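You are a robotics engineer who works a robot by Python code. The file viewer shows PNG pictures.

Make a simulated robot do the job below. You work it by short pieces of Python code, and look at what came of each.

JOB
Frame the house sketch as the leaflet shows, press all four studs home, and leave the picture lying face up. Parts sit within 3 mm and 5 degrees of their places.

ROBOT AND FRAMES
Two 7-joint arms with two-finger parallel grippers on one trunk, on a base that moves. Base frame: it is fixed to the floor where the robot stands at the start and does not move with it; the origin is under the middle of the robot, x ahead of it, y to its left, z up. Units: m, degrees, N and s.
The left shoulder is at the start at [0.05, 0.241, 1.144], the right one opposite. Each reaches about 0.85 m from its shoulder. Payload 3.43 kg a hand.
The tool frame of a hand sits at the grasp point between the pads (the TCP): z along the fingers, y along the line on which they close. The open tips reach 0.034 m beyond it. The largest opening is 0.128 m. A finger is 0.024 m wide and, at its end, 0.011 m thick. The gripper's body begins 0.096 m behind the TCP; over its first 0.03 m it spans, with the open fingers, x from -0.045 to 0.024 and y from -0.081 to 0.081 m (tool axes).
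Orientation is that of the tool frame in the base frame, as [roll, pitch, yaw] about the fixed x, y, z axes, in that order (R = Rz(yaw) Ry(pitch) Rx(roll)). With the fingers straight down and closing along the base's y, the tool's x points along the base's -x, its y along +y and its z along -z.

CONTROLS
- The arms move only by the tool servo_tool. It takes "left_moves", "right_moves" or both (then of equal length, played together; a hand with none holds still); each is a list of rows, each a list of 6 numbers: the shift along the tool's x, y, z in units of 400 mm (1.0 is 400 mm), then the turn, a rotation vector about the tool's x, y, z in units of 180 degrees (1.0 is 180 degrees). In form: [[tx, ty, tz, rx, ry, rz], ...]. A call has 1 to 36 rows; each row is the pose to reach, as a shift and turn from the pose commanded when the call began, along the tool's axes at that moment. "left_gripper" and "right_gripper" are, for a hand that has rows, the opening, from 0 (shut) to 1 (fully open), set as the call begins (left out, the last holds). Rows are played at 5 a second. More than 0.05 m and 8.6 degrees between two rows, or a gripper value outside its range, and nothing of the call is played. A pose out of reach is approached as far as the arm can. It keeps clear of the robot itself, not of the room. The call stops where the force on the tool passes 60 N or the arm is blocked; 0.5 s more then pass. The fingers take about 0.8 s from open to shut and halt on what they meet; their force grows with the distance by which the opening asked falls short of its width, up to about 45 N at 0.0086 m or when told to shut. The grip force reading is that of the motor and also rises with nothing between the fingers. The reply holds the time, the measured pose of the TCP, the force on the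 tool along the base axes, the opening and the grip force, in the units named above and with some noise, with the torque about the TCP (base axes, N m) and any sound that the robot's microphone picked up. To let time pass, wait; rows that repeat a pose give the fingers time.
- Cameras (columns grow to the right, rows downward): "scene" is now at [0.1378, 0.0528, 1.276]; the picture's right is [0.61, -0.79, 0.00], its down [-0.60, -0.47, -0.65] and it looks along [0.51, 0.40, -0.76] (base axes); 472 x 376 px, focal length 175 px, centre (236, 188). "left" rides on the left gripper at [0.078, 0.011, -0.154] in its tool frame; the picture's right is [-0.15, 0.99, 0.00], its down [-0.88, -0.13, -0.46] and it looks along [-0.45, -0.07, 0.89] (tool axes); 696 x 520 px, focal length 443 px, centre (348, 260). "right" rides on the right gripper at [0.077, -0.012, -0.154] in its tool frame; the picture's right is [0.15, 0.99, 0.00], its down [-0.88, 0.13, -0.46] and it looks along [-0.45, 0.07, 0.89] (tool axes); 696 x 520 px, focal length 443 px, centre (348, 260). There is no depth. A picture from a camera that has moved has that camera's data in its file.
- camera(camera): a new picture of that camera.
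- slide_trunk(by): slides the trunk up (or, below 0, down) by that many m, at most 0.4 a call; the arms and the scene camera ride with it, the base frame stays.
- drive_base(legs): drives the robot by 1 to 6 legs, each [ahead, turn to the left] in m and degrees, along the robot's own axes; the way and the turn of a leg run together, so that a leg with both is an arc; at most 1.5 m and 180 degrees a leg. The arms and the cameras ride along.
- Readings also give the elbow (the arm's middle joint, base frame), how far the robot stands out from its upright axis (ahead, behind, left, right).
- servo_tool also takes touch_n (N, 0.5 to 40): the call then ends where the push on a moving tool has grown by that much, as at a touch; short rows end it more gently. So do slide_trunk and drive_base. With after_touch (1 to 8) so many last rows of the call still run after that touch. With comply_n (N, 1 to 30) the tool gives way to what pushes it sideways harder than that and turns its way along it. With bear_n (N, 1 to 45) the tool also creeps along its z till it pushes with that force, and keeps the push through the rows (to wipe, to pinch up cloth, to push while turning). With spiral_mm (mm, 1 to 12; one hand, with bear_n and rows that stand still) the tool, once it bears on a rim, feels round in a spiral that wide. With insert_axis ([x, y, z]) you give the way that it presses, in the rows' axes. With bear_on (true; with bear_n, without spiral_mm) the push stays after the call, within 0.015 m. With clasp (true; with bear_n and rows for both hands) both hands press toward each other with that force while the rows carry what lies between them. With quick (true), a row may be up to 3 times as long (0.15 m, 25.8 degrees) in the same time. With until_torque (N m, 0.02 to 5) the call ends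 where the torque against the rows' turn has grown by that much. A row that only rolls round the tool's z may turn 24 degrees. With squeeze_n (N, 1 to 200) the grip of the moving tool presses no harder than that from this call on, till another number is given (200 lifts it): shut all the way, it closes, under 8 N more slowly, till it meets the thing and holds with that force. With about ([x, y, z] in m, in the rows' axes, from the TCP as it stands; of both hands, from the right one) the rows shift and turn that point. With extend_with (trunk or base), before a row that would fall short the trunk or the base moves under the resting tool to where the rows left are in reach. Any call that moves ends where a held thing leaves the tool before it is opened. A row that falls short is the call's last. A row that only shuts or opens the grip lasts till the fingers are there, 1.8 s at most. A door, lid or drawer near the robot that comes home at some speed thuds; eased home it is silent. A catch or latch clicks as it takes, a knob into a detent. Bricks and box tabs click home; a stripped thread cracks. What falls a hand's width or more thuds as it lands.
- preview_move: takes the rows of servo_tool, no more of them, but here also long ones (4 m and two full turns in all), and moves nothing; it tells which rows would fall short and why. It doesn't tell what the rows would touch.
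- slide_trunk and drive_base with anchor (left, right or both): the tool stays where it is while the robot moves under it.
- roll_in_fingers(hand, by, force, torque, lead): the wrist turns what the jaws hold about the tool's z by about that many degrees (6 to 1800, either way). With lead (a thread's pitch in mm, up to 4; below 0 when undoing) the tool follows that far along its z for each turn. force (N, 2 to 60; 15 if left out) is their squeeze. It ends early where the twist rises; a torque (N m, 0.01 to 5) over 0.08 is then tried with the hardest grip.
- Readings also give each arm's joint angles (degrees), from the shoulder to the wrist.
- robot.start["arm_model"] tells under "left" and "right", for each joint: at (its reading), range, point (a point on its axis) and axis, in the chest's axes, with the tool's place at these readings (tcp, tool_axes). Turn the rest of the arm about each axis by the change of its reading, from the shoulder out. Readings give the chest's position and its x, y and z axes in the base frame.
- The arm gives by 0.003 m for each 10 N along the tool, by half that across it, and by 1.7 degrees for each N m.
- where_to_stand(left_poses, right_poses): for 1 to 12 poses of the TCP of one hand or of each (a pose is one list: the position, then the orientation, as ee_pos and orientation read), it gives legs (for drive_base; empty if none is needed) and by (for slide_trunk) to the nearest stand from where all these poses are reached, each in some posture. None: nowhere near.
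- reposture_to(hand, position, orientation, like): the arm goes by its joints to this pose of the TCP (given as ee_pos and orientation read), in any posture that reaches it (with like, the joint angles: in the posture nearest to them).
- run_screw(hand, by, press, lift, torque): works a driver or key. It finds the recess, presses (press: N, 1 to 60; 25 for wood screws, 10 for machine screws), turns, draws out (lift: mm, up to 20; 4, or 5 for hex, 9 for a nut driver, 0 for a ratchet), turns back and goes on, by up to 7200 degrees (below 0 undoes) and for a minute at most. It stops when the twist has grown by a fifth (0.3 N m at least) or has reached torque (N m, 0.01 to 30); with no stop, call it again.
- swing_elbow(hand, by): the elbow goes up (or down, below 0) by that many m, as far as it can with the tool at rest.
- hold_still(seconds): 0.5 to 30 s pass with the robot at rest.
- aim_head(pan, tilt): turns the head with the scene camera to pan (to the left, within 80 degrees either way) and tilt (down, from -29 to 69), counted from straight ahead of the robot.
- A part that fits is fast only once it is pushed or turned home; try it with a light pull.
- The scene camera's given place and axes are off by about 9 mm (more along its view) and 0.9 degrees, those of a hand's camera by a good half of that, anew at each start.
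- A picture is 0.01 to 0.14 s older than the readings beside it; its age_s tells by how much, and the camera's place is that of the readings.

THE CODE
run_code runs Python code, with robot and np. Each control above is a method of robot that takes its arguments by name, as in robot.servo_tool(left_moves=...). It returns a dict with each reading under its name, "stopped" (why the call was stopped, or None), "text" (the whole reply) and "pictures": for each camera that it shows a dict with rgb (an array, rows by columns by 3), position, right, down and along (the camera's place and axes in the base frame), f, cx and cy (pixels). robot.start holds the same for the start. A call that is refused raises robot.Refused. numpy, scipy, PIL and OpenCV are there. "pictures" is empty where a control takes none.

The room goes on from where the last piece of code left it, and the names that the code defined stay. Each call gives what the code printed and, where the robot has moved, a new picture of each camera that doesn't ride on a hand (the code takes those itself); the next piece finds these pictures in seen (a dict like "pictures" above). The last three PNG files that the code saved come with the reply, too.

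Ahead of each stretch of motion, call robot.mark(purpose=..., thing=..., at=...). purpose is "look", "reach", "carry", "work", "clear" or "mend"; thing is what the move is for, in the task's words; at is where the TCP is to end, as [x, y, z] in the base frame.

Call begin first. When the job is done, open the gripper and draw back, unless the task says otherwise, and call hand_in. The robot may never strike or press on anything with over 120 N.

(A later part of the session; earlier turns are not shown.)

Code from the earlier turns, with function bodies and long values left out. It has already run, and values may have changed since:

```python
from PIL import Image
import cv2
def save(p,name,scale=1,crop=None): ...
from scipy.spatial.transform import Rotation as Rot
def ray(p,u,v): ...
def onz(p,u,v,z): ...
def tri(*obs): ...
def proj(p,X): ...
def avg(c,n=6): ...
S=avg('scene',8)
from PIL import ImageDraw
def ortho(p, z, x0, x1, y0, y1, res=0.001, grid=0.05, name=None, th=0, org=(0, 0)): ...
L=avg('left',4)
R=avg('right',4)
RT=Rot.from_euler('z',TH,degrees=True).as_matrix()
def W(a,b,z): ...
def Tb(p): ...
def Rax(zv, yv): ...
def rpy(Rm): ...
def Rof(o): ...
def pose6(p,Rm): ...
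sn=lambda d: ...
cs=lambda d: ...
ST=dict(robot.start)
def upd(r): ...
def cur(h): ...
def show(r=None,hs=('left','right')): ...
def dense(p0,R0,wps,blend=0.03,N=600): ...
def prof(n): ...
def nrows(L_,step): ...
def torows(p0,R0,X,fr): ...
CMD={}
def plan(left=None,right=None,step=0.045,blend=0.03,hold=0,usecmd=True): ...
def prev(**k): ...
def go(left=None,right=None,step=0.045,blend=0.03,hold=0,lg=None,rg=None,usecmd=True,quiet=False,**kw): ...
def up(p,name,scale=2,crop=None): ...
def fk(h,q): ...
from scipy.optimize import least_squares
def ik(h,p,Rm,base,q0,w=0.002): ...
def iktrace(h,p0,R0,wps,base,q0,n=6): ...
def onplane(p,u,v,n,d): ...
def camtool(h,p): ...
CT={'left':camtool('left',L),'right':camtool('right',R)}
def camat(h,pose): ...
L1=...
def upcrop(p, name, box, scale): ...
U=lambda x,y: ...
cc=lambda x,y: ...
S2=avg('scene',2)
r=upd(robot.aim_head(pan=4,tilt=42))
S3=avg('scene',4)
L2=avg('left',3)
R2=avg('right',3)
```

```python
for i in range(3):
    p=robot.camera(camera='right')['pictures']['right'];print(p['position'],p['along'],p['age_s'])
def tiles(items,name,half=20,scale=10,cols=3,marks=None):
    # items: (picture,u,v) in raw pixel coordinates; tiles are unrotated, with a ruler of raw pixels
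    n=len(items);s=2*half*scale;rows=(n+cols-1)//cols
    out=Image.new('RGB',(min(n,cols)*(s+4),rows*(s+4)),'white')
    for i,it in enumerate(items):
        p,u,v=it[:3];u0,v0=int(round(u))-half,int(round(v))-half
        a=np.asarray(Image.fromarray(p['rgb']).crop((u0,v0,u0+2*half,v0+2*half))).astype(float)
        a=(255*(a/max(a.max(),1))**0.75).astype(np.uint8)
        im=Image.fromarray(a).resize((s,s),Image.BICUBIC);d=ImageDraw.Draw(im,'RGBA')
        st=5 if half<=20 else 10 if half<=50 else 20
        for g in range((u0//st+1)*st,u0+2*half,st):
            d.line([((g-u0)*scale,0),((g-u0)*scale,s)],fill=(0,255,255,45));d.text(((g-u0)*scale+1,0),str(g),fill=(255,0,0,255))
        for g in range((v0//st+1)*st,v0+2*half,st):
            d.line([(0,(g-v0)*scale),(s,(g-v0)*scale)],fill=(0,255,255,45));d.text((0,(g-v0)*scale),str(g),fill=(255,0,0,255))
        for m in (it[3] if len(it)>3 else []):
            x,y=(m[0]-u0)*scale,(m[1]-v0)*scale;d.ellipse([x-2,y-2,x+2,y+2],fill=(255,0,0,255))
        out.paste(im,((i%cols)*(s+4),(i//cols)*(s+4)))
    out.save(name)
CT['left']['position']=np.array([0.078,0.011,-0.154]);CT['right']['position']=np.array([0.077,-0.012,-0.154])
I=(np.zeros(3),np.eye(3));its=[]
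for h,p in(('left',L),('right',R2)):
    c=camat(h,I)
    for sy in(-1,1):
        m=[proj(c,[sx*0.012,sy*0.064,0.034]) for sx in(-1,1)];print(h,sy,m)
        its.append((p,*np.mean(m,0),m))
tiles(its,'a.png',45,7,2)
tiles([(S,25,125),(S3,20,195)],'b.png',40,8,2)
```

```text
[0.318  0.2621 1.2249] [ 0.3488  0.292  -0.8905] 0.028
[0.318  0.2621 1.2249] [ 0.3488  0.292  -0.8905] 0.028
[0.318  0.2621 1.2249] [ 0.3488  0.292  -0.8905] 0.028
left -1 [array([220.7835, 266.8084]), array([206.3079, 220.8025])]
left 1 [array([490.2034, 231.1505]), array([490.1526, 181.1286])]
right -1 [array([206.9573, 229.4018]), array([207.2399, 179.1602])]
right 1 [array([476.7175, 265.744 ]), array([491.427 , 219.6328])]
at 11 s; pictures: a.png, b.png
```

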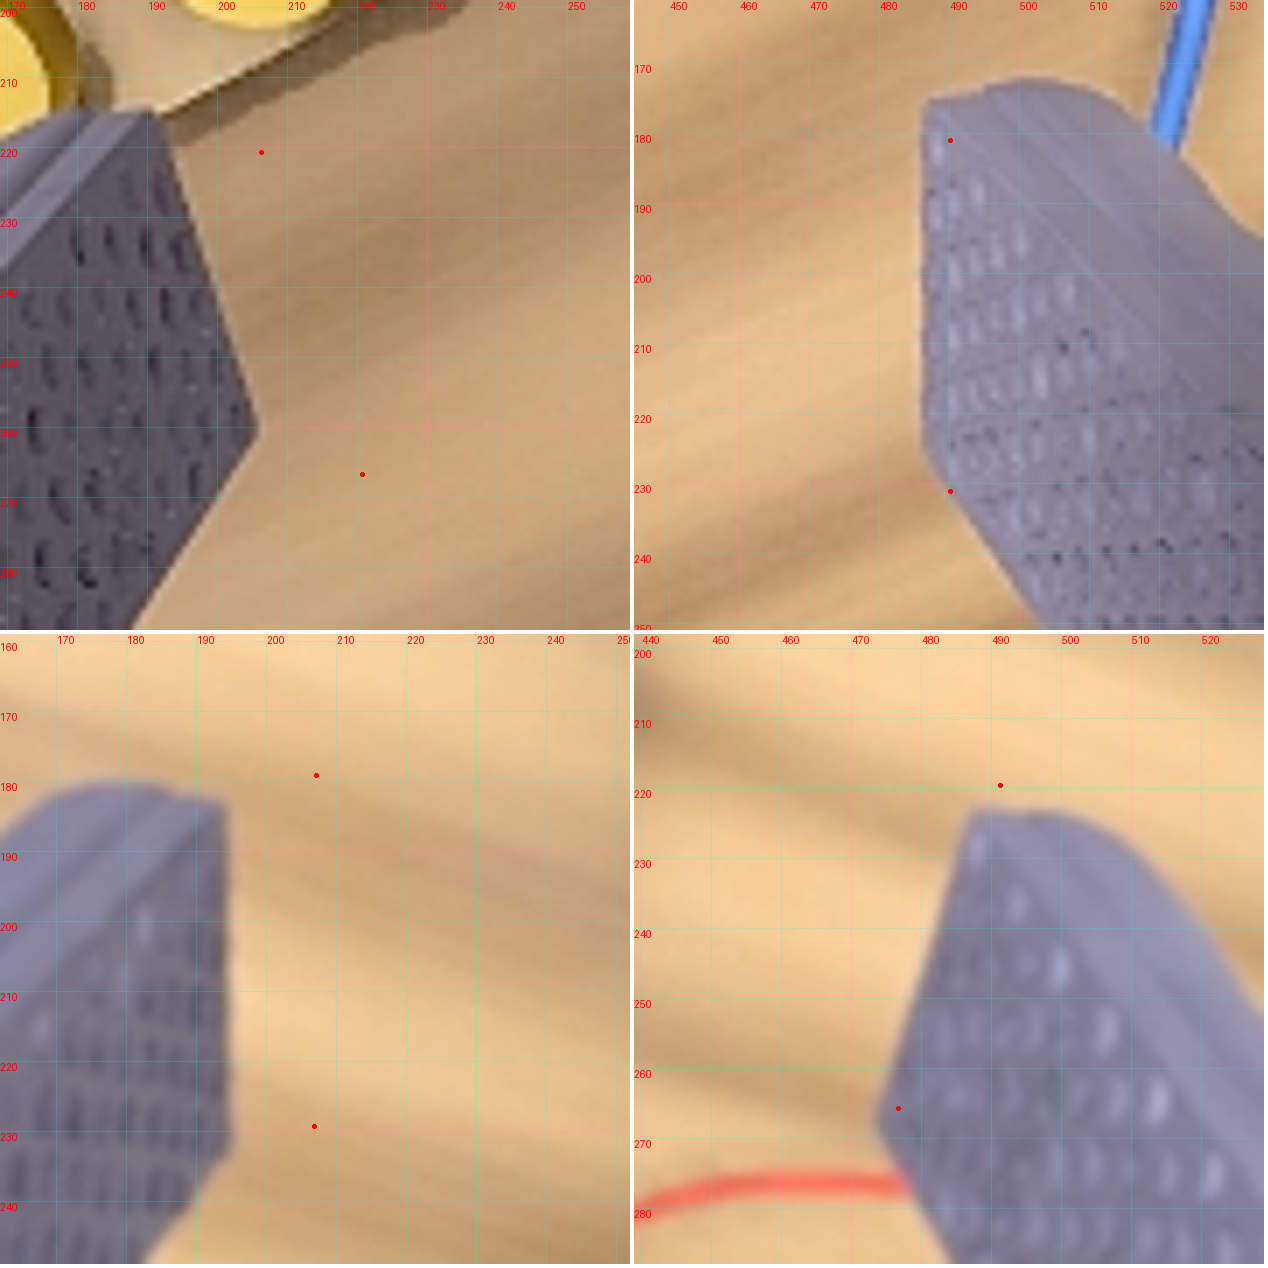

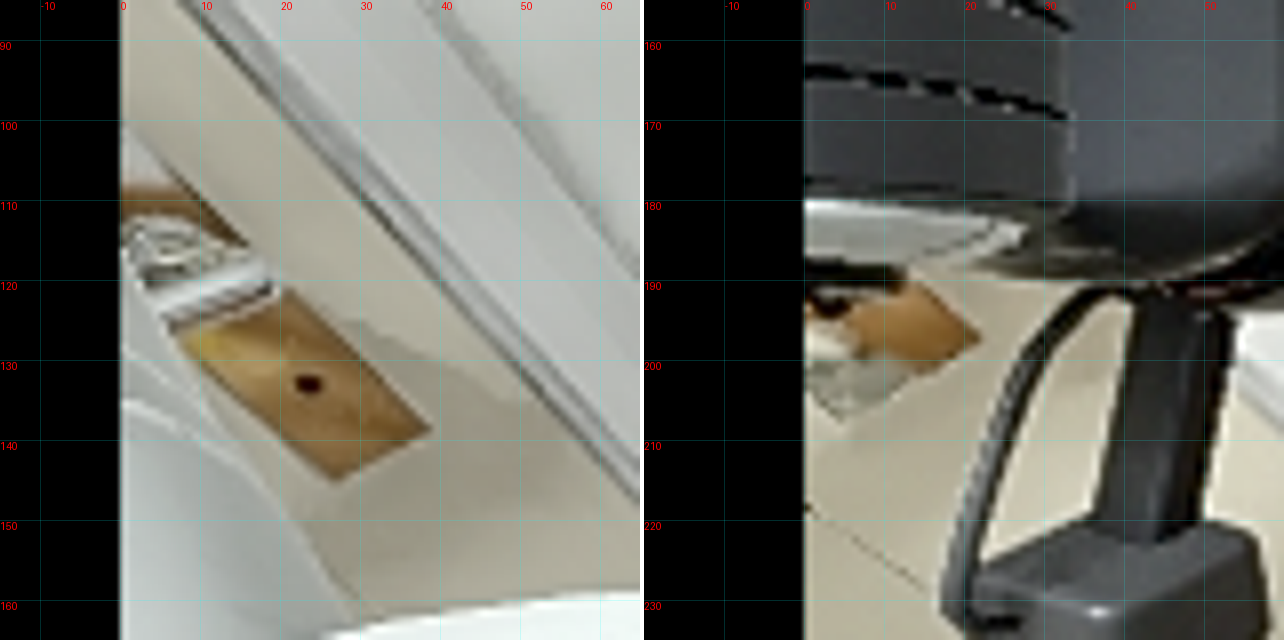

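```python
X,e=tri((S2,1045/3,395/3),(S3,543/3,165/3));print('cam head',Tb(X),e)
X,e=tri((S,325/3,137/3),(S3,337/3,277/3));print('lamp corner',Tb(X),e)
X,e=tri((L2,*U(422,310)),(S3,445/3,336/3));print('lamp low corner',Tb(X),e)
print('pole',Tb(onz(L2,*U(855,735),0.775)))
X,e=tri((S,39,138.5),(S3,22.5,197.5));print('handle plate',Tb(X),e,Tb(onplane(S,39,138.5,[0,1,0],0.81)),Tb(onplane(S,19,120.5,[0,1,0],0.76)))
base=(*ST['robot x, y, heading'],ST['chest position'][2]);print(base)
def Rz(d): return Rot.from_euler('z',d,degrees=True).as_matrix()
G=Rax([cs(75),0,-sn(75)],[0,1,0])
for yaw,cb in[(0,0.2),(-15,0.16),(-35,0.08)]:
    print('yaw',yaw)
    C=np.array([0.55,cb,0.92]);HL=(W(*(C+Rz(yaw)@[-0.072,0.066,0])),Rz(yaw)@Rax([sn(75),-cs(75),0],[0,0,1]))
    iktrace('left',*cur('left'),[(W(0.555,0.68,0.99),G),(W(0.56,0.725,0.915),G),(W(0.56,0.725,0.96),G),(W(0.52,0.5,1.06),G),HL],base,ST['left_joint angles'])
    GR=Rax([0,0,-1],[1,0,0])
    iktrace('right',*cur('right'),[(W(*(C+[0,0,0.03])),Rz(yaw)@GR),(W(0.55,-0.16,0.82),GR)],base,ST['right_joint angles'])
```

```text
cam head [0.7933 0.454  1.2352] [0.002 0.002]
lamp corner [0.7866 0.7502 1.1232] [0.0018 0.0018]
lamp low corner [0.8381 0.6708 1.0472] [0.0005 0.0005]
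pole [0.7817 0.415  0.775 ]
handle plate [0.4095 0.803  0.9372] [0.0003 0.0003] [0.412 0.81  0.934] [0.3914 0.76   1.0182]
(0.0657, 0.1039, 31.8, 1.1433)
yaw 0
left [0.555 0.68  0.99 ] [-57. 128.  44.  62. 120. -69. -14.] err 0.0 0.0 elbow [0.21 0.59 1.24] wrist [0.49 0.68 1.22]
left [0.56  0.725 0.915] [-63. 140.  14.  48. 157. -56. -36.] err 0.002 0.002 elbow [0.26 0.57 1.23] wrist [0.5  0.72 1.14]
left [0.56  0.725 0.96 ] [-58. 140.  13.  47. 156. -62. -35.] err 0.0 0.0 elbow [0.26 0.56 1.25] wrist [0.5  0.73 1.19]
left [0.52 0.5  1.06] [-25. 144.  19.  97. 135. -57.   8.] err 0.0 0.0 elbow [0.17 0.52 1.37] wrist [0.46 0.5  1.29]
left [0.478 0.266 0.92 ] [-63. 144.  12. 141. -49. -73.  53.] err 0.603 0.603 elbow [0.28 0.55 1.24] wrist [0.27 0.38 0.99]
right [0.55 0.2  0.95] [ 99.   8. -94.  80. -81.  89.  -5.] err 0.0 0.0 elbow [ 0.5  -0.1   1.19] wrist [0.55 0.2  1.19]
right [ 0.55 -0.16  0.82] [  90.   70. -107.  115.  -97.   75.  -31.] err 0.0 0.0 elbow [ 0.38 -0.4   1.14] wrist [ 0.55 -0.16  1.06]
yaw -15
left [0.555 0.68  0.99 ] [-57. 128.  44.  62. 120. -69. -14.] err 0.0 0.0 elbow [0.21 0.59 1.24] wrist [0.49 0.68 1.22]
left [0.56  0.725 0.915] [-63. 140.  14.  48. 157. -56. -36.] err 0.002 0.002 elbow [0.26 0.57 1.23] wrist [0.5  0.72 1.14]
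left [0.56  0.725 0.96 ] [-58. 140.  13.  47. 156. -62. -35.] err 0.0 0.0 elbow [0.26 0.56 1.25] wrist [0.5  0.73 1.19]
left [0.52 0.5  1.06] [-25. 144.  19.  97. 135. -57.   8.] err 0.0 0.0 elbow [0.17 0.52 1.37] wrist [0.46 0.5  1.29]
left [0.498 0.242 0.92 ] [-63. 144.  14. 134. -60. -62.  60.] err 0.496 0.496 elbow [0.28 0.55 1.24] wrist [0.3  0.39 0.99]
right [0.55 0.16 0.95] [100.  15. -95.  88. -81.  88.  10.] err 0.0 0.0 elbow [ 0.51 -0.14  1.19] wrist [0.55 0.16 1.19]
right [ 0.55 -0.16  0.82] [  90.   70. -107.  115.  -97.   75.  -31.] err 0.0 0.0 elbow [ 0.38 -0.4   1.14] wrist [ 0.55 -0.16  1.06]
yaw -35
left [0.555 0.68  0.99 ] [-57. 128.  44.  62. 120. -69. -14.] err 0.0 0.0 elbow [0.21 0.59 1.24] wrist [0.49 0.68 1.22]
left [0.56  0.725 0.915] [-63. 140.  14.  48. 157. -56. -36.] err 0.002 0.002 elbow [0.26 0.57 1.23] wrist [0.5  0.72 1.14]
left [0.56  0.725 0.96 ] [-58. 140.  13.  47. 156. -62. -35.] err 0.0 0.0 elbow [0.26 0.56 1.25] wrist [0.5  0.73 1.19]
left [0.52 0.5  1.06] [-25. 144.  19.  97. 135. -57.   8.] err 0.0 0.0 elbow [0.17 0.52 1.37] wrist [0.46 0.5  1.29]
left [0.529 0.175 0.92 ] [-63. 144.  25. 125. -76. -42.  76.] err 0.659 0.659 elbow [0.28 0.55 1.24] wrist [0.37 0.39 1.01]
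right [0.55 0.08 0.95] [101.  30. -96. 101. -81.  88.  29.] err 0.0 0.0 elbow [ 0.5  -0.22  1.2 ] wrist [0.55 0.08 1.19]
right [ 0.55 -0.16  0.82] [  91.   70. -108.  115.  -97.   74.  -31.] err 0.0 0.0 elbow [ 0.38 -0.4   1.14] wrist [ 0.55 -0.16  1.06]
at 11 s; pictures: none, as the robot has not moved
```

```python
pre=(W(0.555,0.68,0.99),G)
sols=[]
for q0 in [[70,50,-60,60,-90,80,0],[70,50,-60,60,90,-80,0],[50,50,-20,60,0,-90,0],[100,70,-100,60,90,-70,0],[30,50,10,60,0,-100,0]]:
    q,e,pts=ik('left',*pre,base,np.array(q0,float),0.01);print(q.round(),round(e,3),Tb(pts[3]).round(2))
    if e<0.01: sols.append(q)
for yaw,cb in[(0,0.2),(-35,0.08)]:
    C=np.array([0.55,cb,0.92]);HL=(W(*(C+Rz(yaw)@[-0.072,0.066,0])),Rz(yaw)@Rax([sn(75),-cs(75),0],[0,0,1]))
    for q in sols[1:]:
        print('yaw',yaw,q.round())
        iktrace('left',*pre,[(W(0.56,0.725,0.915),G),(W(0.51,0.65,1.07),G),HL],base,q,n=10)
```

```text
[  79.   54.  -53.   62. -107.   96.  169.] 0.0 [0.22 0.6  1.12]
[ 84.  56. -63.  62.  79. -93. -10.] 0.0 [0.21 0.61 1.13]
[  65.   38.  -10.   62.   38. -112.  -22.] 0.0 [0.27 0.56 1.06]
[103.  58. -97.  62.  97. -82. -10.] 0.0 [0.2  0.61 1.18]
[  65.   38.  -10.   62.   38. -112.  -22.] 0.0 [0.27 0.56 1.06]
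yaw 0 [ 84.  56. -63.  62.  79. -93. -10.]
left [0.56  0.725 0.915] [ 78.  53. -64.  48.  79. -83. -21.] err 0.0 0.0 elbow [0.23 0.6  1.11] wrist [0.5  0.73 1.14]
left [0.51 0.65 1.07] [  90.   62.  -60.   75.   82. -104.   -2.] err 0.0 0.0 elbow [0.19 0.62 1.15] wrist [0.45 0.65 1.3 ]
left [0.478 0.266 0.92 ] [ 32.  58. -86. 134. -62. -53.  13.] err 0.0 0.305 elbow [0.12 0.59 0.99] wrist [0.25 0.33 0.92]
yaw 0 [  65.   38.  -10.   62.   38. -112.  -22.]
left [0.56  0.725 0.915] [ 63.  39. -11.  48.  37. -99. -31.] err 0.0 0.0 elbow [0.26 0.56 1.05] wrist [0.5  0.73 1.14]
left [0.51 0.65 1.07] [  79.   57.  -39.   75.   71. -112.   -4.] err 0.0 0.0 elbow [0.21 0.61 1.12] wrist [0.45 0.65 1.3 ]
left [0.478 0.266 0.92 ] [ -3.  49. -48. 134. -59. -33.  -3.] err 0.0 0.305 elbow [0.04 0.54 0.93] wrist [0.25 0.33 0.92]
yaw 0 [103.  58. -97.  62.  97. -82. -10.]
left [0.56  0.725 0.915] [ 94.  55. -98.  48. 100. -74. -21.] err 0.0 0.0 elbow [0.22 0.6  1.15] wrist [0.5  0.73 1.14]
left [0.51 0.65 1.07] [113.  64. -95.  75.  96. -93.  -2.] err 0.0 0.0 elbow [0.17 0.62 1.2 ] wrist [0.45 0.65 1.3 ]
left [0.478 0.266 0.92 ] [  73.   49. -132.  134.  -58.  -76.   28.] err 0.0 0.305 elbow [0.23 0.59 1.07] wrist [0.25 0.33 0.92]
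yaw 0 [  65.   38.  -10.   62.   38. -112.  -22.]
left [0.56  0.725 0.915] [ 63.  39. -11.  48.  37. -99. -31.] err 0.0 0.0 elbow [0.26 0.56 1.05] wrist [0.5  0.73 1.14]
left [0.51 0.65 1.07] [  79.   57.  -39.   75.   71. -112.   -4.] err 0.0 0.0 elbow [0.21 0.61 1.12] wrist [0.45 0.65 1.3 ]
left [0.478 0.266 0.92 ] [ -3.  49. -48. 134. -59. -33.  -3.] err 0.0 0.305 elbow [0.04 0.54 0.93] wrist [0.25 0.33 0.92]
yaw -35 [ 84.  56. -63.  62.  79. -93. -10.]
left [0.56  0.725 0.915] [ 78.  53. -64.  48.  79. -83. -21.] err 0.0 0.0 elbow [0.23 0.6  1.11] wrist [0.5  0.73 1.14]
left [0.51 0.65 1.07] [  90.   62.  -60.   75.   82. -104.   -2.] err 0.0 0.0 elbow [0.19 0.62 1.15] wrist [0.45 0.65 1.3 ]
left [0.529 0.175 0.92 ] [ 25.  45. -57. 114. -38.   7.  -7.] err 0.0 0.0 elbow [0.15 0.55 0.94] wrist [0.38 0.36 0.92]
yaw -35 [  65.   38.  -10.   62.   38. -112.  -22.]
left [0.56  0.725 0.915] [ 63.  39. -11.  48.  37. -99. -31.] err 0.0 0.0 elbow [0.26 0.56 1.05] wrist [0.5  0.73 1.14]
left [0.51 0.65 1.07] [  79.   57.  -39.   75.   71. -112.   -4.] err 0.0 0.0 elbow [0.21 0.61 1.12] wrist [0.45 0.65 1.3 ]
left [0.529 0.175 0.92 ] [ 29.  46. -62. 114. -12.   6. -31.] err 0.0 0.0 elbow [0.16 0.56 0.95] wrist [0.38 0.36 0.92]
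yaw -35 [103.  58. -97.  62.  97. -82. -10.]
left [0.56  0.725 0.915] [ 94.  55. -98.  48. 100. -74. -21.] err 0.0 0.0 elbow [0.22 0.6  1.15] wrist [0.5  0.73 1.14]
left [0.51 0.65 1.07] [113.  64. -95.  75.  96. -93.  -2.] err 0.0 0.0 elbow [0.17 0.62 1.2 ] wrist [0.45 0.65 1.3 ]
left [0.529 0.175 0.92 ] [ 59.  50. -99. 114. -99. -21.  68.] err 0.001 0.001 elbow [0.22 0.58 1.03] wrist [0.38 0.36 0.92]
yaw -35 [  65.   38.  -10.   62.   38. -112.  -22.]
left [0.56  0.725 0.915] [ 63.  39. -11.  48.  37. -99. -31.] err 0.0 0.0 elbow [0.26 0.56 1.05] wrist [0.5  0.73 1.14]
left [0.51 0.65 1.07] [  79.   57.  -39.   75.   71. -112.   -4.] err 0.0 0.0 elbow [0.21 0.61 1.12] wrist [0.45 0.65 1.3 ]
left [0.529 0.175 0.92 ] [ 29.  46. -62. 114. -12.   6. -31.] err 0.0 0.0 elbow [0.16 0.56 0.95] wrist [0.38 0.36 0.92]
at 11 s; pictures: none, as the robot has not moved
```

```python
def trace2(h,start,wps,q0,n=24,blend=0.04,base_=None,pr=False):
    X,L_=dense(*start,wps,blend);q=np.array(q0,float);Q=[];E=[];EL=[]
    for x in X[np.linspace(0,len(X)-1,n).astype(int)]:
        q,e,pts=ik(h,x[:3],Rot.from_quat(x[3:]).as_matrix(),base_ or base,q,0.02);Q.append(q);E.append(e);EL.append(Tb(pts[3]))
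        if pr: print(Tb(x[:3]).round(2),q.round(),round(e,2),Tb(pts[3]).round(2),Tb(pts[5]).round(2))
    Q=np.array(Q);print(h,'len',round(L_,2),'end',Q[-1].round(),'maxstep',np.abs(np.diff(Q,axis=0)).max(0).round(),'min|j6|',np.abs(Q[:,5]).min().round(),'maxj4',Q[:,3].max().round(),'err',round(max(E),3),'elbow',EL[-1].round(2),'wrist',Tb(pts[5]).round(2))
    return q
GR=Rax([0,0,-1],[1,0,0])
def hov(C,yaw,pitch):
    fh=Rz(yaw)@np.array([sn(75),-cs(75),0]);M=Rot.from_rotvec(np.cross([0,0,1],RT@fh)*np.radians(pitch)).as_matrix()@Rz(yaw)
    return (W(*C)+M@W(-0.072,0.066,0),M@Rax([sn(75),-cs(75),0],[0,0,1])),(W(*C)+M@W(0,0,0.03),M@GR)
qr=iktrace('right',*cur('right'),[(W(0.55,-0.16,0.85),GR)],base,ST['right_joint angles'])
for C,yaw,pitch in[((0.57,0.12,0.92),0,0),((0.56,0.1,0.92),-15,10),((0.55,0.08,0.92),-25,20),((0.53,0.08,0.93),-35,25),((0.52,0.08,0.93),-45,30)]:
    HL,HR=hov(C,yaw,pitch);print(C,yaw,pitch)
    trace2('left',(W(0.56,0.68,0.915),G),[(W(0.555,0.68,1.05),G),HL],sols[1])
    trace2('right',(W(0.55,-0.16,0.85),GR),[HR],qr,n=8)
```

```text
right [ 0.55 -0.16  0.85] [ 85.  72. -95. 116. -96.  82. -32.] err 0.0 0.0 elbow [ 0.38 -0.4   1.13] wrist [ 0.55 -0.16  1.09]
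(0.57, 0.12, 0.92) 0 0
left len 0.83 end [  45.   39. -100.  129.  -54.  -68.    6.] maxstep [ 4.  4.  3. 12. 12.  5.  3.] min|j6| 68.0 maxj4 141.0 err 0.12 elbow [0.22 0.54 0.96] wrist [0.27 0.25 0.92]
right len 0.3 end [ 95.  22. -89.  90. -85.  93.  -8.] maxstep [2. 7. 1. 7. 2. 2. 6.] min|j6| 82.0 maxj4 116.0 err 0.0 elbow [ 0.51 -0.17  1.17] wrist [0.57 0.12 1.19]
(0.56, 0.1, 0.92) -15 10
left len 0.87 end [ 46.  49. -85. 134. -26. -41. -10.] maxstep [ 4.  4.  2. 11.  9.  5.  3.] min|j6| 41.0 maxj4 141.0 err 0.024 elbow [0.19 0.58 0.99] wrist [0.31 0.3  0.98]
right len 0.28 end [ 93.  28. -88.  90. -77.  91.   0.] maxstep [1. 6. 1. 6. 3. 2. 6.] min|j6| 82.0 maxj4 116.0 err 0.0 elbow [ 0.5  -0.21  1.16] wrist [0.6  0.08 1.18]
(0.55, 0.08, 0.92) -25 20
left len 0.9 end [ 57.  49. -81. 133.  13. -35. -35.] maxstep [ 5.  4.  3. 11.  6.  5.  4.] min|j6| 35.0 maxj4 138.0 err 0.0 elbow [0.22 0.58 1.03] wrist [0.35 0.31 1.03]
right len 0.25 end [ 91.  36. -87.  92. -70.  87.   4.] maxstep [1. 5. 1. 5. 4. 2. 6.] min|j6| 82.0 maxj4 116.0 err 0.0 elbow [ 0.49 -0.25  1.15] wrist [0.62 0.02 1.17]
(0.53, 0.08, 0.93) -35 25
left len 0.94 end [ 65.  51. -79. 129.  49. -30. -64.] maxstep [ 5.  4.  3. 11.  4.  5.  6.] min|j6| 30.0 maxj4 134.0 err 0.0 elbow [0.22 0.59 1.06] wrist [0.38 0.33 1.07]
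right len 0.25 end [ 91.  42. -86.  99. -67.  82.  14.] maxstep [1. 5. 2. 3. 5. 2. 7.] min|j6| 82.0 maxj4 116.0 err 0.0 elbow [ 0.48 -0.28  1.15] wrist [ 0.6  -0.01  1.17]
(0.52, 0.08, 0.93) -45 30
left len 0.99 end [ 65.  48. -71. 121.  81. -38. -96.] maxstep [ 5.  4.  1. 10.  2.  5.  8.] min|j6| 38.0 maxj4 127.0 err 0.0 elbow [0.24 0.58 1.05] wrist [0.42 0.34 1.09]
right len 0.31 end [ 89.  49. -86. 105. -66.  75.  22.] maxstep [1. 4. 2. 2. 6. 3. 8.] min|j6| 75.0 maxj4 116.0 err 0.0 elbow [ 0.46 -0.31  1.14] wrist [ 0.59 -0.04  1.16]
at 11 s; pictures: none, as the robot has not moved
```

```python
pre=(W(0.55,0.64,1.0),G)
qg,e,pts=ik('left',*pre,base,np.array([75,52,-52,70,72,-97,0.]),0.01);print(qg.round(),e)
q0=np.array(ST['left_joint angles']);Rb=Rz(base[2]);cb=np.array([base[0],base[1],base[3]])
for f in np.linspace(0,1,9):
    t,Rm,pts=fk('left',q0+(qg-q0)*f);print(Tb(Rb@t+cb).round(2),Tb(Rb@Rm[:,2]).round(2),Tb(Rb@pts[3]+cb).round(2),Tb(Rb@pts[5]+cb).round(2))
HL,HR=hov((0.53,0.07,0.90),-40,28)
r=prev(left=[pre,(W(0.56,0.725,0.915),G)])
r=prev(left=[pre,(W(0.56,0.68,0.915),G),(W(0.555,0.68,1.05),G),HL],step=0.06)
```

```text
[ 76.  56. -51.  72.  74. -99.  -3.] 4.9025956863614265e-06
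[0.46 0.43 1.03] [ 0.67  0.18 -0.72] [0.11 0.6  1.28] [0.3  0.39 1.2 ]
[0.47 0.53 1.06] [ 0.65  0.34 -0.68] [0.06 0.61 1.25] [0.32 0.45 1.22]
[0.46 0.62 1.07] [ 0.58  0.42 -0.69] [0.04 0.62 1.21] [0.32 0.52 1.24]
[0.44 0.68 1.06] [ 0.52  0.42 -0.75] [0.03 0.63 1.17] [0.32 0.58 1.24]
[0.44 0.71 1.03] [ 0.47  0.35 -0.81] [0.04 0.63 1.13] [0.33 0.62 1.22]
[0.46 0.71 1.  ] [ 0.43  0.24 -0.87] [0.07 0.63 1.1 ] [0.36 0.65 1.21]
[0.48 0.69 0.98] [ 0.38  0.13 -0.92] [0.12 0.63 1.09] [0.39 0.66 1.2 ]
[0.52 0.67 0.98] [ 0.32  0.04 -0.94] [0.17 0.62 1.09] [0.44 0.66 1.2 ]
[0.55 0.64 1.  ] [ 0.26  0.   -0.97] [0.21 0.61 1.11] [0.49 0.64 1.23]
{'left_moves': 10}
every row is in reach
{'left_moves': 23}
every row is in reach
at 11 s; pictures: scene
```

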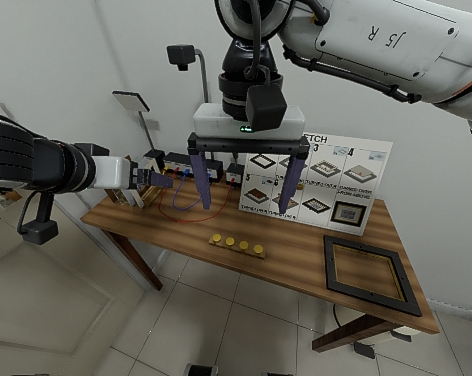

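```python
pre=(W(0.545,0.655,1.0),G)
stby=(W(0.55,-0.01,1.02),GR)
r=prev(left=[pre],right=[stby])
if 'every row' in r['text']:
    robot.mark(purpose='reach',thing='pane in the rack',at=list(map(float,pre[0])))
    go(left=[pre],right=[stby],lg=0.07)
    L3=avg('left',1);up(L3,'a.png',2);R3=avg('right',1);up(R3,'b.png',2)
    print(camtool('left',L3),camtool('right',R3))
```

```text
{'left_moves': 15, 'right_moves': 15}
every row is in reach
left rows 15 err mm [-0.3 -1.3  0.2] deg 0.22
right rows 15 err mm [1.6 0.6 0.8] deg 0.32
t 14.5 stopped: None
left T [0.5447 0.6537 1.0002] z [ 0.257  0.001 -0.966] y [0.003 1.    0.002] F [-0.9  0.2  0.9] gap 0.0696 grip 0.1 q [-48.9, 126.6, 38.0, 71.9, 119.5, -67.5, -8.2]
right T [ 0.5516 -0.0094  1.0208] z [ 0.002  0.    -1.   ] y [1.    0.005 0.002] F [-0.3  0.4 -0.8] gap 0.1279 grip 0.0 q [109.9, 45.5, -93.8, 108.0, -73.5, 95.5, -14.2]
   left joints allow a turn about the tool's z of : [160.0, -200.0]
   right joints allow a turn about the tool's z of : [190.0, -160.0]
{'position': array([ 0.0796,  0.0117, -0.1553]), 'right': array([-0.1451,  0.9894,  0.0023]), 'down': array([-0.8813, -0.1283, -0.4547]), 'along': array([-0.4496, -0.068 ,  0.8905])} {'position': array([ 0.0759, -0.0114, -0.1522]), 'right': array([ 0.1457,  0.9893, -0.0016]), 'down': array([-0.8824,  0.1292, -0.4525]), 'along': array([-0.4474,  0.0673,  0.8918])}
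at 14 s; pictures: scene, a.png, b.png
```

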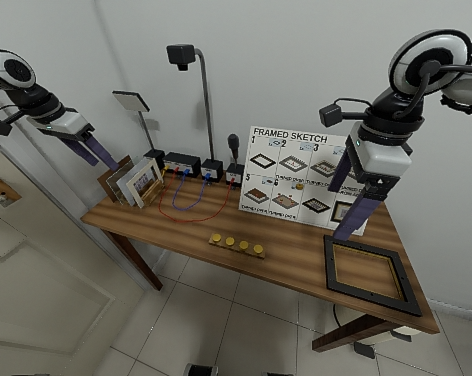

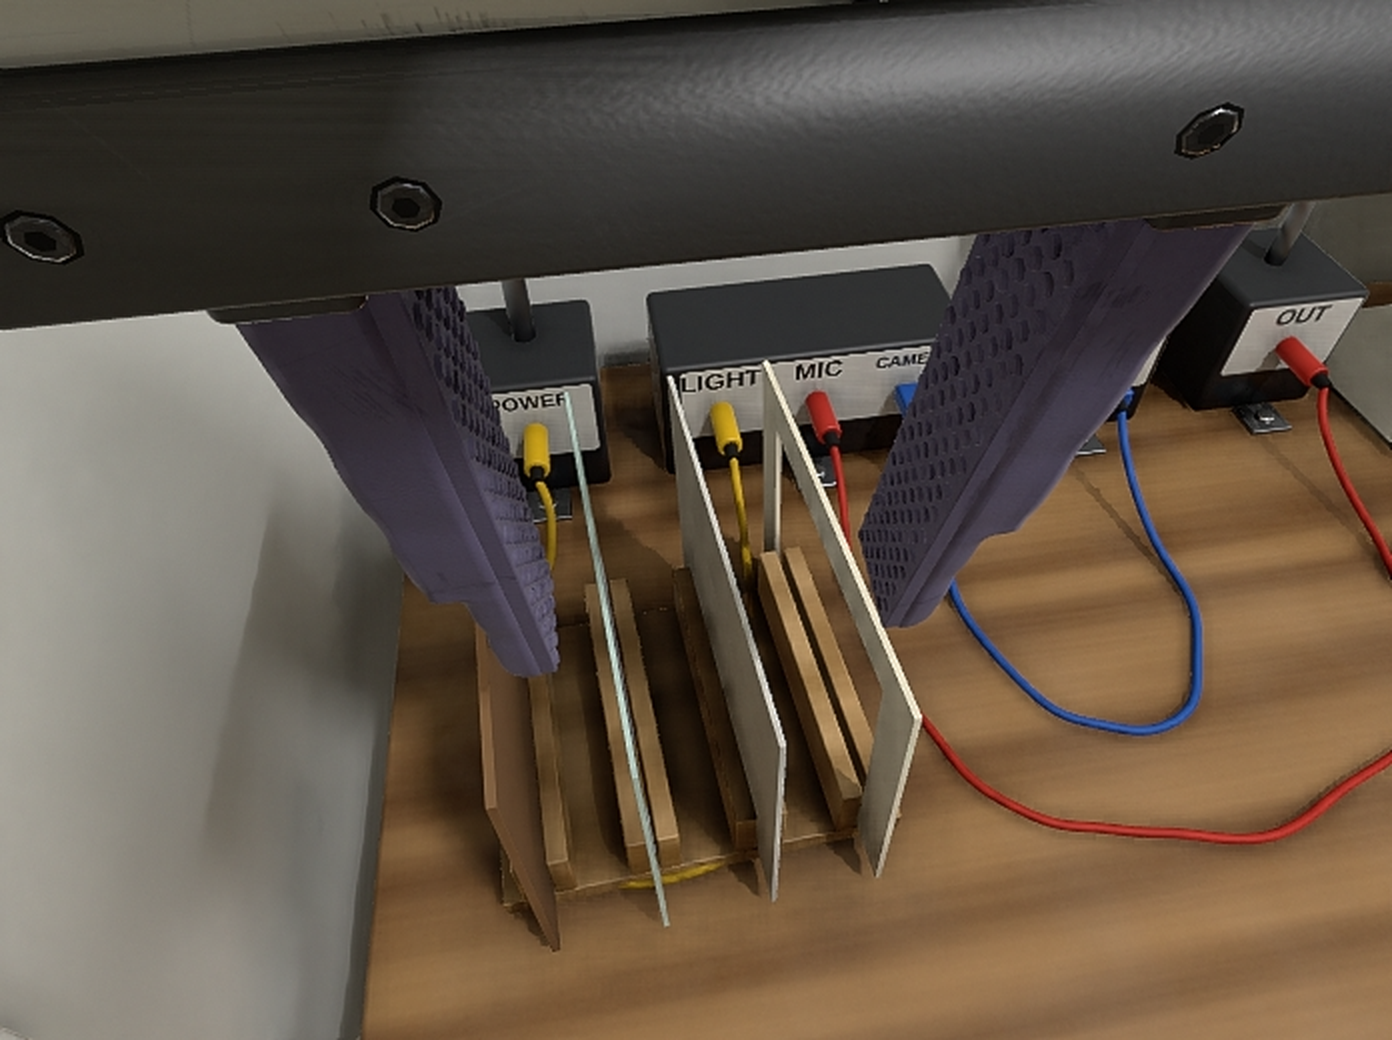

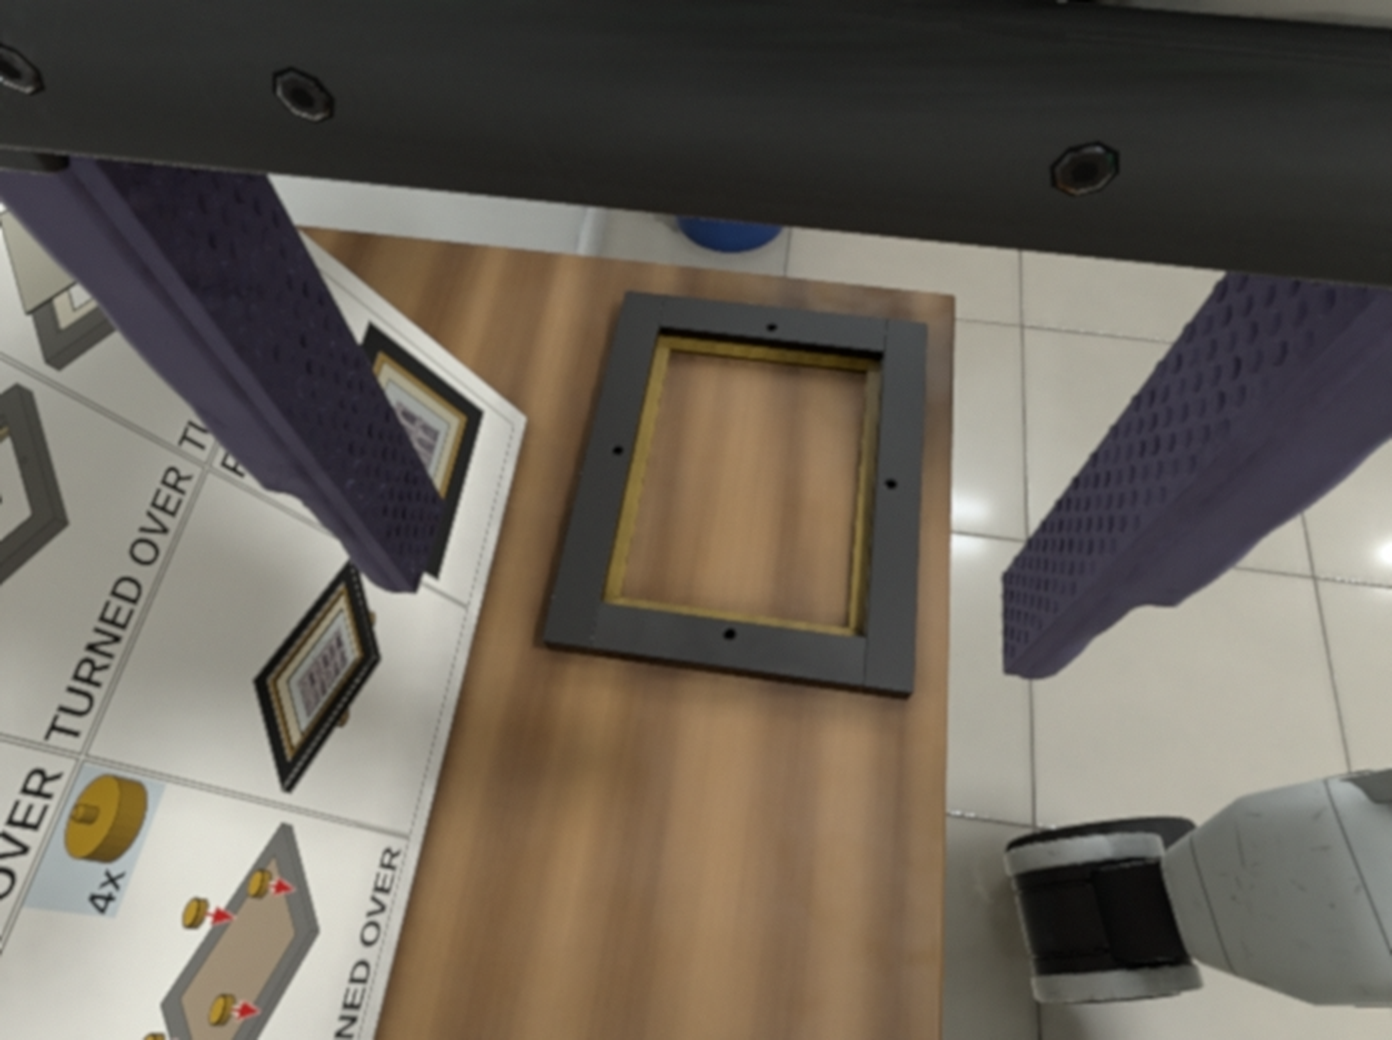

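```python
from scipy.ndimage import map_coordinates, gaussian_filter1d, gaussian_filter
def edgepts(p,a,b,half=4,n=30,t0=0.08,t1=0.92,sign=0,ch=None):
    # sub-pixel edge points near the segment a-b (raw px, pixel centres at +0.5)
    img=p['rgb'].astype(float);a=np.array(a,float);b=np.array(b,float);d=(b-a)/np.linalg.norm(b-a);nn=np.array([-d[1],d[0]])
    s=np.arange(-half,half+0.01,0.125);out=[]
    for t in np.linspace(t0,t1,n):
        c=a+(b-a)*t;pr=0
        for k in(-2,-1,0,1,2):
            xy=c+k*d+s[:,None]*nn
            pr=pr+np.stack([map_coordinates(img[...,j],[xy[:,1]-0.5,xy[:,0]-0.5],order=1,mode='nearest') for j in range(3)],1)/5
        g=gaussian_filter1d(pr,4,axis=0,order=1,mode='nearest')*8
        m=np.linalg.norm(g,axis=1) if sign==0 else sign*(g@(np.ones(3)/3 if ch is None else np.array(ch)))
        i=int(np.argmax(m));out.append([*(c+s[i]*nn),s[i],m[i]])
    return np.array(out)
e=edgepts(R2,U(0,537),U(1245,1038),6,24,0.02,0.98);print(e[:,2].round(1))
e=edgepts(R3,U(955,297),U(941,1038),5,16,0.03,0.98);print(e[:,2].round(1))
e=edgepts(L,(0,411/2),(722/2,0),5,16,0.03,0.98);print(e[:,2].round(1))
e=edgepts(R,(387/2,464/2),(696,286/2),5,16,0.2,0.98);print(e[:,2].round(1))
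for h in('left','right'):
    p=L3 if h=='left' else R3;t,Rm=CMD[h];print(Rm.T@(p['position']-t),Rm.T@p['along'],Rm.T@p['right'])
print(ST['text'])
```

```text
[ 2.8  0.9  1.1  1.4  1.4  1.4  1.2 -1.6  1.2 -1.6 -3.4 -3.4  1.4  1.8
 -1.4 -0.9 -3.4 -3.1  2.2  2.4 -3.1  2.6  3.1  3.4]
[-0.5 -0.1 -0.1  0.  -0.2 -0.1 -0.4 -0.5 -0.4 -0.5 -0.1 -0.6  0.9  1.1
  1.2  1.5]
[ 0.5  0.2 -0.1 -0.4 -0.5 -0.9 -1.2  0.9  0.6  0.4  0.2  0.  -0.1 -0.4
 -3.  -3.2]
[-0.4 -0.1 -0.1  0.   0.   0.   0.1  0.1  0.1  0.2  0.1  0.1  0.5  1.2
  1.1  0.5]
[ 0.0796  0.0106 -0.1557] [-0.4479 -0.0688  0.8914] [-0.1484  0.9889  0.0017]
[ 0.0764 -0.0104 -0.153 ] [-0.4471  0.0712  0.8917] [ 0.1509  0.9886 -0.0033]
t: 14.5
left_ee_pos: [0.3077, 0.7933, 1.0002]
left_orientation: [179.9, 14.9, -161.6]
left_wrist_force: [-0.9, -0.1, 0.9]
left_ft_torque: [-0.05, 0.02, -0.01]
left_finger_gap: 0.0696
left_grasp_force: 0.1
left_joint angles: [-48.9, 126.6, 38.0, 71.9, 119.5, -67.5, -8.2]
left_elbow: [-0.0116, 0.6276, 1.2555]
right_ee_pos: [0.5258, 0.167, 1.0208]
right_orientation: [179.9, 0.0, 108.9]
right_wrist_force: [-0.4, 0.3, -0.8]
right_ft_torque: [0.01, 0.0, 0.01]
right_finger_gap: 0.1279
right_grasp_force: 0.0
right_joint angles: [109.9, 45.5, -93.8, 108.0, -73.5, 95.5, -14.2]
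right_elbow: [0.5301, -0.1342, 1.2207]
left joints allow a turn about the tool's z of: [160.0, -200.0]
right joints allow a turn about the tool's z of: [190.0, -160.0]
trunk travel left (down, up): [-0.315, 0.086]
robot x, y, heading: [0.0657, 0.1039, 31.8]
stands out: [0.595, 0.28, 0.552, 0.51]
chest position: [0.0671, 0.109, 1.1428]
chest axes: [[0.8502, 0.5265, 0.0], [-0.5265, 0.8502, -0.0001], [-0.0001, 0.0001, 1.0]]
head pan, tilt: [4.1, 42.0]
at 14 s; pictures: none, as the robot has not moved
```

```python
def blob(p,u,v,r=6):
    g=p['rgb'].astype(float).mean(2)
    for _ in range(3):
        u0,v0=int(round(u))-r,int(round(v))-r;a=g[v0:v0+2*r,u0:u0+2*r]
        yy,xx=np.mgrid[v0:v0+2*r,u0:u0+2*r]+0.5;m=(xx-u)**2+(yy-v)**2<r*r
        bg=np.median(a[m&((xx-u)**2+(yy-v)**2>(0.7*r)**2)]);w=np.clip(bg*0.85-a,0,None)*m
        u,v=(w*xx).sum()/w.sum(),(w*yy).sum()/w.sum()
    return u,v
PICS={'L':(L,'left',0),'L1':(L1,'left',0),'L2':(L2,'left',1),'L3':(L3,'left',1),'R':(R,'right',0),'R2':(R2,'right',1),'R3':(R3,'right',1)}
OBS=[]
def ob(pic,s=0.6,**k):
    for n,uv in k.items(): OBS.append((pic,n,np.array(uv,float),s))
ob('R',0.3,hN=blob(R,*cc(629,281)),hL=blob(R,*cc(1160,521)),hF=blob(R,*cc(770,871),5),hR=blob(R,*cc(258,665),5))
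ob('L1',0.4,hF=blob(L1,*U(1147,797)),hL=blob(L1,*U(1125,961),8));ob('L',0.4,hL=blob(L,33/2,656/2));ob('R2',0.4,hL=blob(R2,*U(1269,797)))
ob('R3',0.3,hF=blob(R3,*U(618,450)),hL=blob(R3,*U(730,634)),hN=blob(R3,*U(891,484)),hR=blob(R3,*U(771,327),5))
ob('R',iNR=cc(211,389),iNL=cc(1083,241),iFL=cc(1158,778),iFR=cc(375,900),oNR=cc(61,302),oNL=cc(1188,108),oFL=cc(1281,847),oFR=cc(299,997),lfR=(674/2,758/2),tc=(387/2,481/2),lfL=(1357/2,645/2))
ob('R3',iFR=U(659,326),iNR=U(884,353),iFL=U(603,602),iNL=U(866,637),oFR=U(627,291),oNR=U(928,323),oFL=U(544,641),oNL=U(913,692),lfR=U(527,419),tc=U(955,297))
ob('L1',iFL=U(1030,861.7),iFR=U(1273.3,757.3),oFL=U(958.3,850),oFR=U(1262.7,724.7),lfR=U(1091,750))
ob('R2',iFL=U(1297,689),iNL=U(1275,936),oFL=U(1253,632),oNL=U(1216,970),lfL=U(720,423),matNB=U(110,386))
ob('L',lfL=(707/2,575/2))
c5=lambda x,y:U(x/2.5,580+y/2.5)
ob('L2',lfL=U(1243,884),backNT=c5(62,527),paneNT=c5(298,522),skNT=c5(556,515),matNT=c5(812,511),matFT=c5(1180,36),backNB=c5(310,1142),paneNB=c5(538,1143))
ob('L3',backNT=U(491,809),skNT=U(783,743),matNT=U(919,717),matFT=U(766,361),backNB=U(557,949),paneNB=U(667,925),matNB=U(877,877))
ob('L',1.0,s4=(596/2,272/2),s3=(499/2,324/2),s2=(407/2,373/2));ob('R2',1.0,s4=U(567,614),s3=U(648,643),s2=U(731,673),s1=U(818,704));ob('R',1.0,s1=(1213/2,471/2),s2=(1301/2,455/2))
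# leaflet matches through rectified views
def planeview(p,O,e1,e2,w,h,res):
    X,Y=np.meshgrid((np.arange(w)+0.5)*res,(np.arange(h)+0.5)*res)
    Wd=O+X[...,None]*e1+Y[...,None]*e2-p['position'];zz=Wd@p['along']
    u=p['cx']+p['f']*(Wd@p['right'])/zz;v=p['cy']+p['f']*(Wd@p['down'])/zz;u[zz<=0]=-9
    return cv2.remap(p['rgb'],(u-0.5).astype(np.float32),(v-0.5).astype(np.float32),cv2.INTER_CUBIC)
A_=W(0.665,0.241,0.776);B_=W(0.674,-0.18,0.776);e1=(B_-A_)/np.linalg.norm(B_-A_);bk=np.cross([0,0,1],e1);upv=bk*sn(30)+np.array([0,0,cs(30)]);O=A_+0.3*upv;res=0.0007
V={k:cv2.GaussianBlur(cv2.cvtColor(planeview(v[0],O,e1,-upv,600,430,res),cv2.COLOR_RGB2GRAY),(0,0),1.2) for k,v in PICS.items() if k!='L3'}
fe=cv2.goodFeaturesToTrack(V['L1'],70,0.03,28,blockSize=11).reshape(-1,2).astype(int);cnt={}
for i,(x,y) in enumerate(fe):
    if not(16<x<584 and 16<y<414): continue
    T_=V['L1'][y-16:y+17,x-16:x+17];got=[]
    for k in V:
        if k=='L1': continue
        Vp=np.pad(V[k],40);m=cv2.matchTemplate(Vp[y:y+81,x:x+81],T_,cv2.TM_CCOEFF_NORMED);_,mx,_,(a,b)=cv2.minMaxLoc(m)
        if mx>0.94 and 0<a<48 and 0<b<48:
            da=0.5*(m[b,a-1]-m[b,a+1])/(m[b,a-1]-2*mx+m[b,a+1]);db=0.5*(m[b-1,a]-m[b+1,a])/(m[b-1,a]-2*mx+m[b+1,a])
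            got.append((k,x+a-24+da,y+b-24+db))
    if got:
        for k,xx,yy in got+[('L1',x,y)]:
            OBS.append((k,f'lf{i}',proj(PICS[k][0],O+(xx+.5)*res*e1-(yy+.5)*res*upv),0.35));cnt[k]=cnt.get(k,0)+1
print(cnt)
FING={'left':[(-1,-1,0.1278,206,260.5),(1,-1,0.1278,191,214.5),(-1,1,0.1278,486,225.5),(1,1,0.1278,486.7,175.3),(1,1,0.0696,*U(559,671)),(1,-1,0.0696,*U(884,628)),(-1,-1,0.0696,*U(860,534))],
 'right':[(-1,-1,0.1279,195.3,233),(1,-1,0.1279,194.3,183),(-1,1,0.1279,473,267.5),(1,1,0.1279,487.6,223)]}
def cmat(p): 
    M=np.stack([p['right'],p['down'],p['along']],1);u,_,vt=np.linalg.svd(M);return u@vt
def adj(p,d):
    M=cmat(p);M2=M@Rot.from_rotvec(d[3:6]).as_matrix();q=dict(p);q.update(position=p['position']+M@d[:3],right=M2[:,0],down=M2[:,1],along=M2[:,2]);return q
from scipy.sparse import lil_matrix
def BA():
    from collections import Counter
    c=Counter(o[1] for o in OBS);names=[n for n in c if c[n]>1];obs=[o for o in OBS if c[o[1]]>1];pk=list(PICS)
    X0=np.array([tri(*[(PICS[o[0]][0],*o[2]) for o in obs if o[1]==n])[0] for n in names])
    pi=np.array([pk.index(o[0]) for o in obs]);xi=np.array([names.index(o[1]) for o in obs]);uv=np.array([o[2] for o in obs]);sg=np.array([o[3] for o in obs])
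    n0=18+6*len(pk)
    pri=np.concatenate([([0.003,0.003,0.005]+[0.006]*3)*2,[0.002,0.002,0.003],[0.0015,0.0006,0.001],([0.0012]*3+[0.002]*3)*len(pk)])
    def cams(x):
        out=[]
        for i,k in enumerate(pk):
            p,h,g=PICS[k];q=adj(adj(p,x[18+6*i:24+6*i]),x[0:6] if h=='left' else x[6:12])
            if g==0:
                Rr=Rot.from_euler('z',x[14]).as_matrix()
                q.update(position=Rr@q['position']+[x[12],x[13],0],right=Rr@q['right'],down=Rr@q['down'],along=Rr@q['along'])
            out.append(q)
        return out
    def f(x):
        cs_=cams(x);Pp=np.array([q['position'] for q in cs_]);M=np.array([np.stack([q['right'],q['down'],q['along']]) for q in cs_])
        d=np.einsum('nij,nj->ni',M[pi],x[n0:].reshape(-1,3)[xi]-Pp[pi]);r1=((d[:,:2]/d[:,2:]*443.4+[348,260]-uv)/sg[:,None]).ravel()
        r1=np.sign(r1)*np.sqrt(2*4*(np.sqrt(1+r1**2/4)-1))
        r2=[]
        for h,dd in(('left',x[:6]),('right',x[6:12])):
            q=adj(camat(h,I),dd)
            for sx,sy,gap,u,v in FING[h]: r2+=list((proj(q,[sx*(0.012+x[16]),sy*(gap/2+x[17]),0.034+x[15]])-[u,v])/0.7)
        return np.concatenate([r1,r2,x[:n0]/pri])
    s=least_squares(f,np.concatenate([np.zeros(n0),X0.ravel()]),method='lm',x_scale=0.001,diff_step=None)
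    x=s.x;sd=np.sqrt(np.diag(np.linalg.inv(s.jac.T@s.jac)))
    r1=s.fun[:2*len(obs)].reshape(-1,2);print('rms',np.sqrt((r1**2).mean()),[(o[0],o[1],r.round(1)) for o,r in zip(obs,r1) if np.abs(r).max()>2.5])
    print('fing',s.fun[2*len(obs):-n0].round(1))
    print('left',x[:6]*1000,sd[:6]*1000);print('right',x[6:12]*1000,sd[6:12]*1000);print('base',x[12:15]*1000,'fing',x[15:18]*1000,sd[15:18]*1000)
    print((x[18:n0].reshape(-1,6)*1000).round(1))
    return {'left':x[:6],'right':x[6:12]},dict(zip(names,x[n0:].reshape(-1,3))),dict(zip(pk,cams(x)))
DM,PT,CP=BA()
for n in PT:
    if not n[2:].isdigit(): print(n,Tb(PT[n]))
```

```text
{'L': 5, 'L1': 20, 'R3': 11, 'R': 5, 'R2': 7}
rms 0.3358651211227959 []
fing [-0.5  0.2 -0.5  0.   0.1  0.2 -0.9 -0.1  1.1 -0.2  0.6  0.   0.4  0.1
 -0.1 -1.   0.5 -0.1  0.1  0.8 -0.5  0. ]
left [ 5.9652  2.4066  4.636  -1.1258 -6.0987 -8.5838] [0.536  0.7791 1.2252 3.3917 2.4652 1.5237]
right [ 2.1518 -2.3607  1.7661 -5.9417  5.9376  5.2327] [0.5832 0.7297 1.2061 2.385  2.5379 1.6013]
base [-0.3254 -0.546   0.4458] fing [-0.9815 -0.3456  0.9648] [1.2058 0.1188 0.3221]
[[-0.2 -0.3  0.3  0.5 -0.5 -0.4]
 [-0.1 -0.8  0.2  0.5 -0.3 -0. ]
 [-0.4 -0.4  0.1  0.6 -0.5 -0.5]
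 [ 0.1  0.9 -0.1 -1.   0.1  0.2]
 [-0.   0.3 -0.4 -0.8 -0.6 -0.5]
 [ 0.9  0.4 -0.2 -0.9  2.1 -0.9]
 [-0.4  0.4 -0.1  0.4 -0.7  0.4]]
hN [ 0.4827 -0.1571  0.7933]
hL [ 0.5503 -0.069   0.7935]
hF [ 0.6181 -0.1567  0.7935]
hR [ 0.5508 -0.2448  0.7934]
iNR [ 0.4903 -0.2369  0.7927]
iNL [ 0.49   -0.0762  0.7936]
iFL [ 0.6097 -0.0763  0.7937]
iFR [ 0.6112 -0.2373  0.7931]
oNR [ 0.468  -0.2584  0.7943]
oNL [ 0.4678 -0.0547  0.792 ]
oFL [ 0.6325 -0.0539  0.7928]
oFR [ 0.6329 -0.2589  0.7935]
lfR [ 0.6708 -0.1747  0.784 ]
tc [ 0.4506 -0.2925  0.7794]
lfL [0.6589 0.2468 0.7849]
matNB [0.5471 0.5953 0.7905]
backNT [0.5384 0.7149 0.9115]
skNT [0.5445 0.6374 0.9116]
matNT [0.5469 0.599  0.911 ]
matFT [0.7065 0.61   0.9116]
backNB [0.5393 0.7154 0.7905]
paneNB [0.5418 0.6752 0.7907]
s4 [0.5103 0.2731 0.8045]
s3 [0.5109 0.2291 0.8044]
s2 [0.5117 0.1849 0.8037]
s1 [0.5133 0.141  0.803 ]
at 14 s; pictures: none, as the robot has not moved
```

```python
print(Tb(onz(CP['L3'],*U(568,393),0.9115)))
RY=3.95
eu=RT@np.array([cs(RY),sn(RY),0]);GL=Rz(RY)@G
NT={'pane':W(0.5418,0.6755,0.9115),'mat':PT['matNT'].copy(),'sketch':PT['skNT'].copy(),'backing':PT['backNT'].copy()}
def gpose(n): return NT[n]+0.021*eu+np.array([0,0,-0.025])-0.034*GL[:,2]
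Z=np.array([0,0,1.])
LOG={}
def snap(h,name):
    p=avg(h,3);LOG[name]=dict(h=h,p=p,ee=cur(h),cmd=CMD.get(h),gap=ST[h+'_finger_gap']);return adj(p,DM[h])
def mark(pu,th,at): robot.mark(purpose=pu,thing=th,at=[float(x) for x in at])
g=gpose('pane');print(Tb(g))
mark('reach','pane',g)
go(left=[(g+0.055*Z,GL),(g,GL)],lg=0.02,step=0.016,blend=0.01)
L4=snap('left','L4');up(L4,'a.png',2)
print(camtool('left',LOG['L4']['p']))
```

```text
[0.7004 0.6878 0.9115]
[0.554  0.6763 0.9193]
left rows 8 err mm [-0.3 -1.3 -0.6] deg 0.28
t 16.5 stopped: None
left T [0.5536 0.6751 0.9187] z [ 0.262  0.016 -0.965] y [-0.066  0.998 -0.002] F [-0.3  0.7  0.5] gap 0.0199 grip 0.0 q [-60.1, 127.1, 37.6, 68.1, 120.0, -57.5, -7.7]
   left joints allow a turn about the tool's z of : [160.0, -200.0]
{'position': array([ 0.0771,  0.0113, -0.1553]), 'right': array([-0.1461,  0.9893, -0.0003]), 'down': array([-0.8818, -0.1303, -0.4533]), 'along': array([-0.4485, -0.0659,  0.8913])}
at 16 s; pictures: scene, a.png
```

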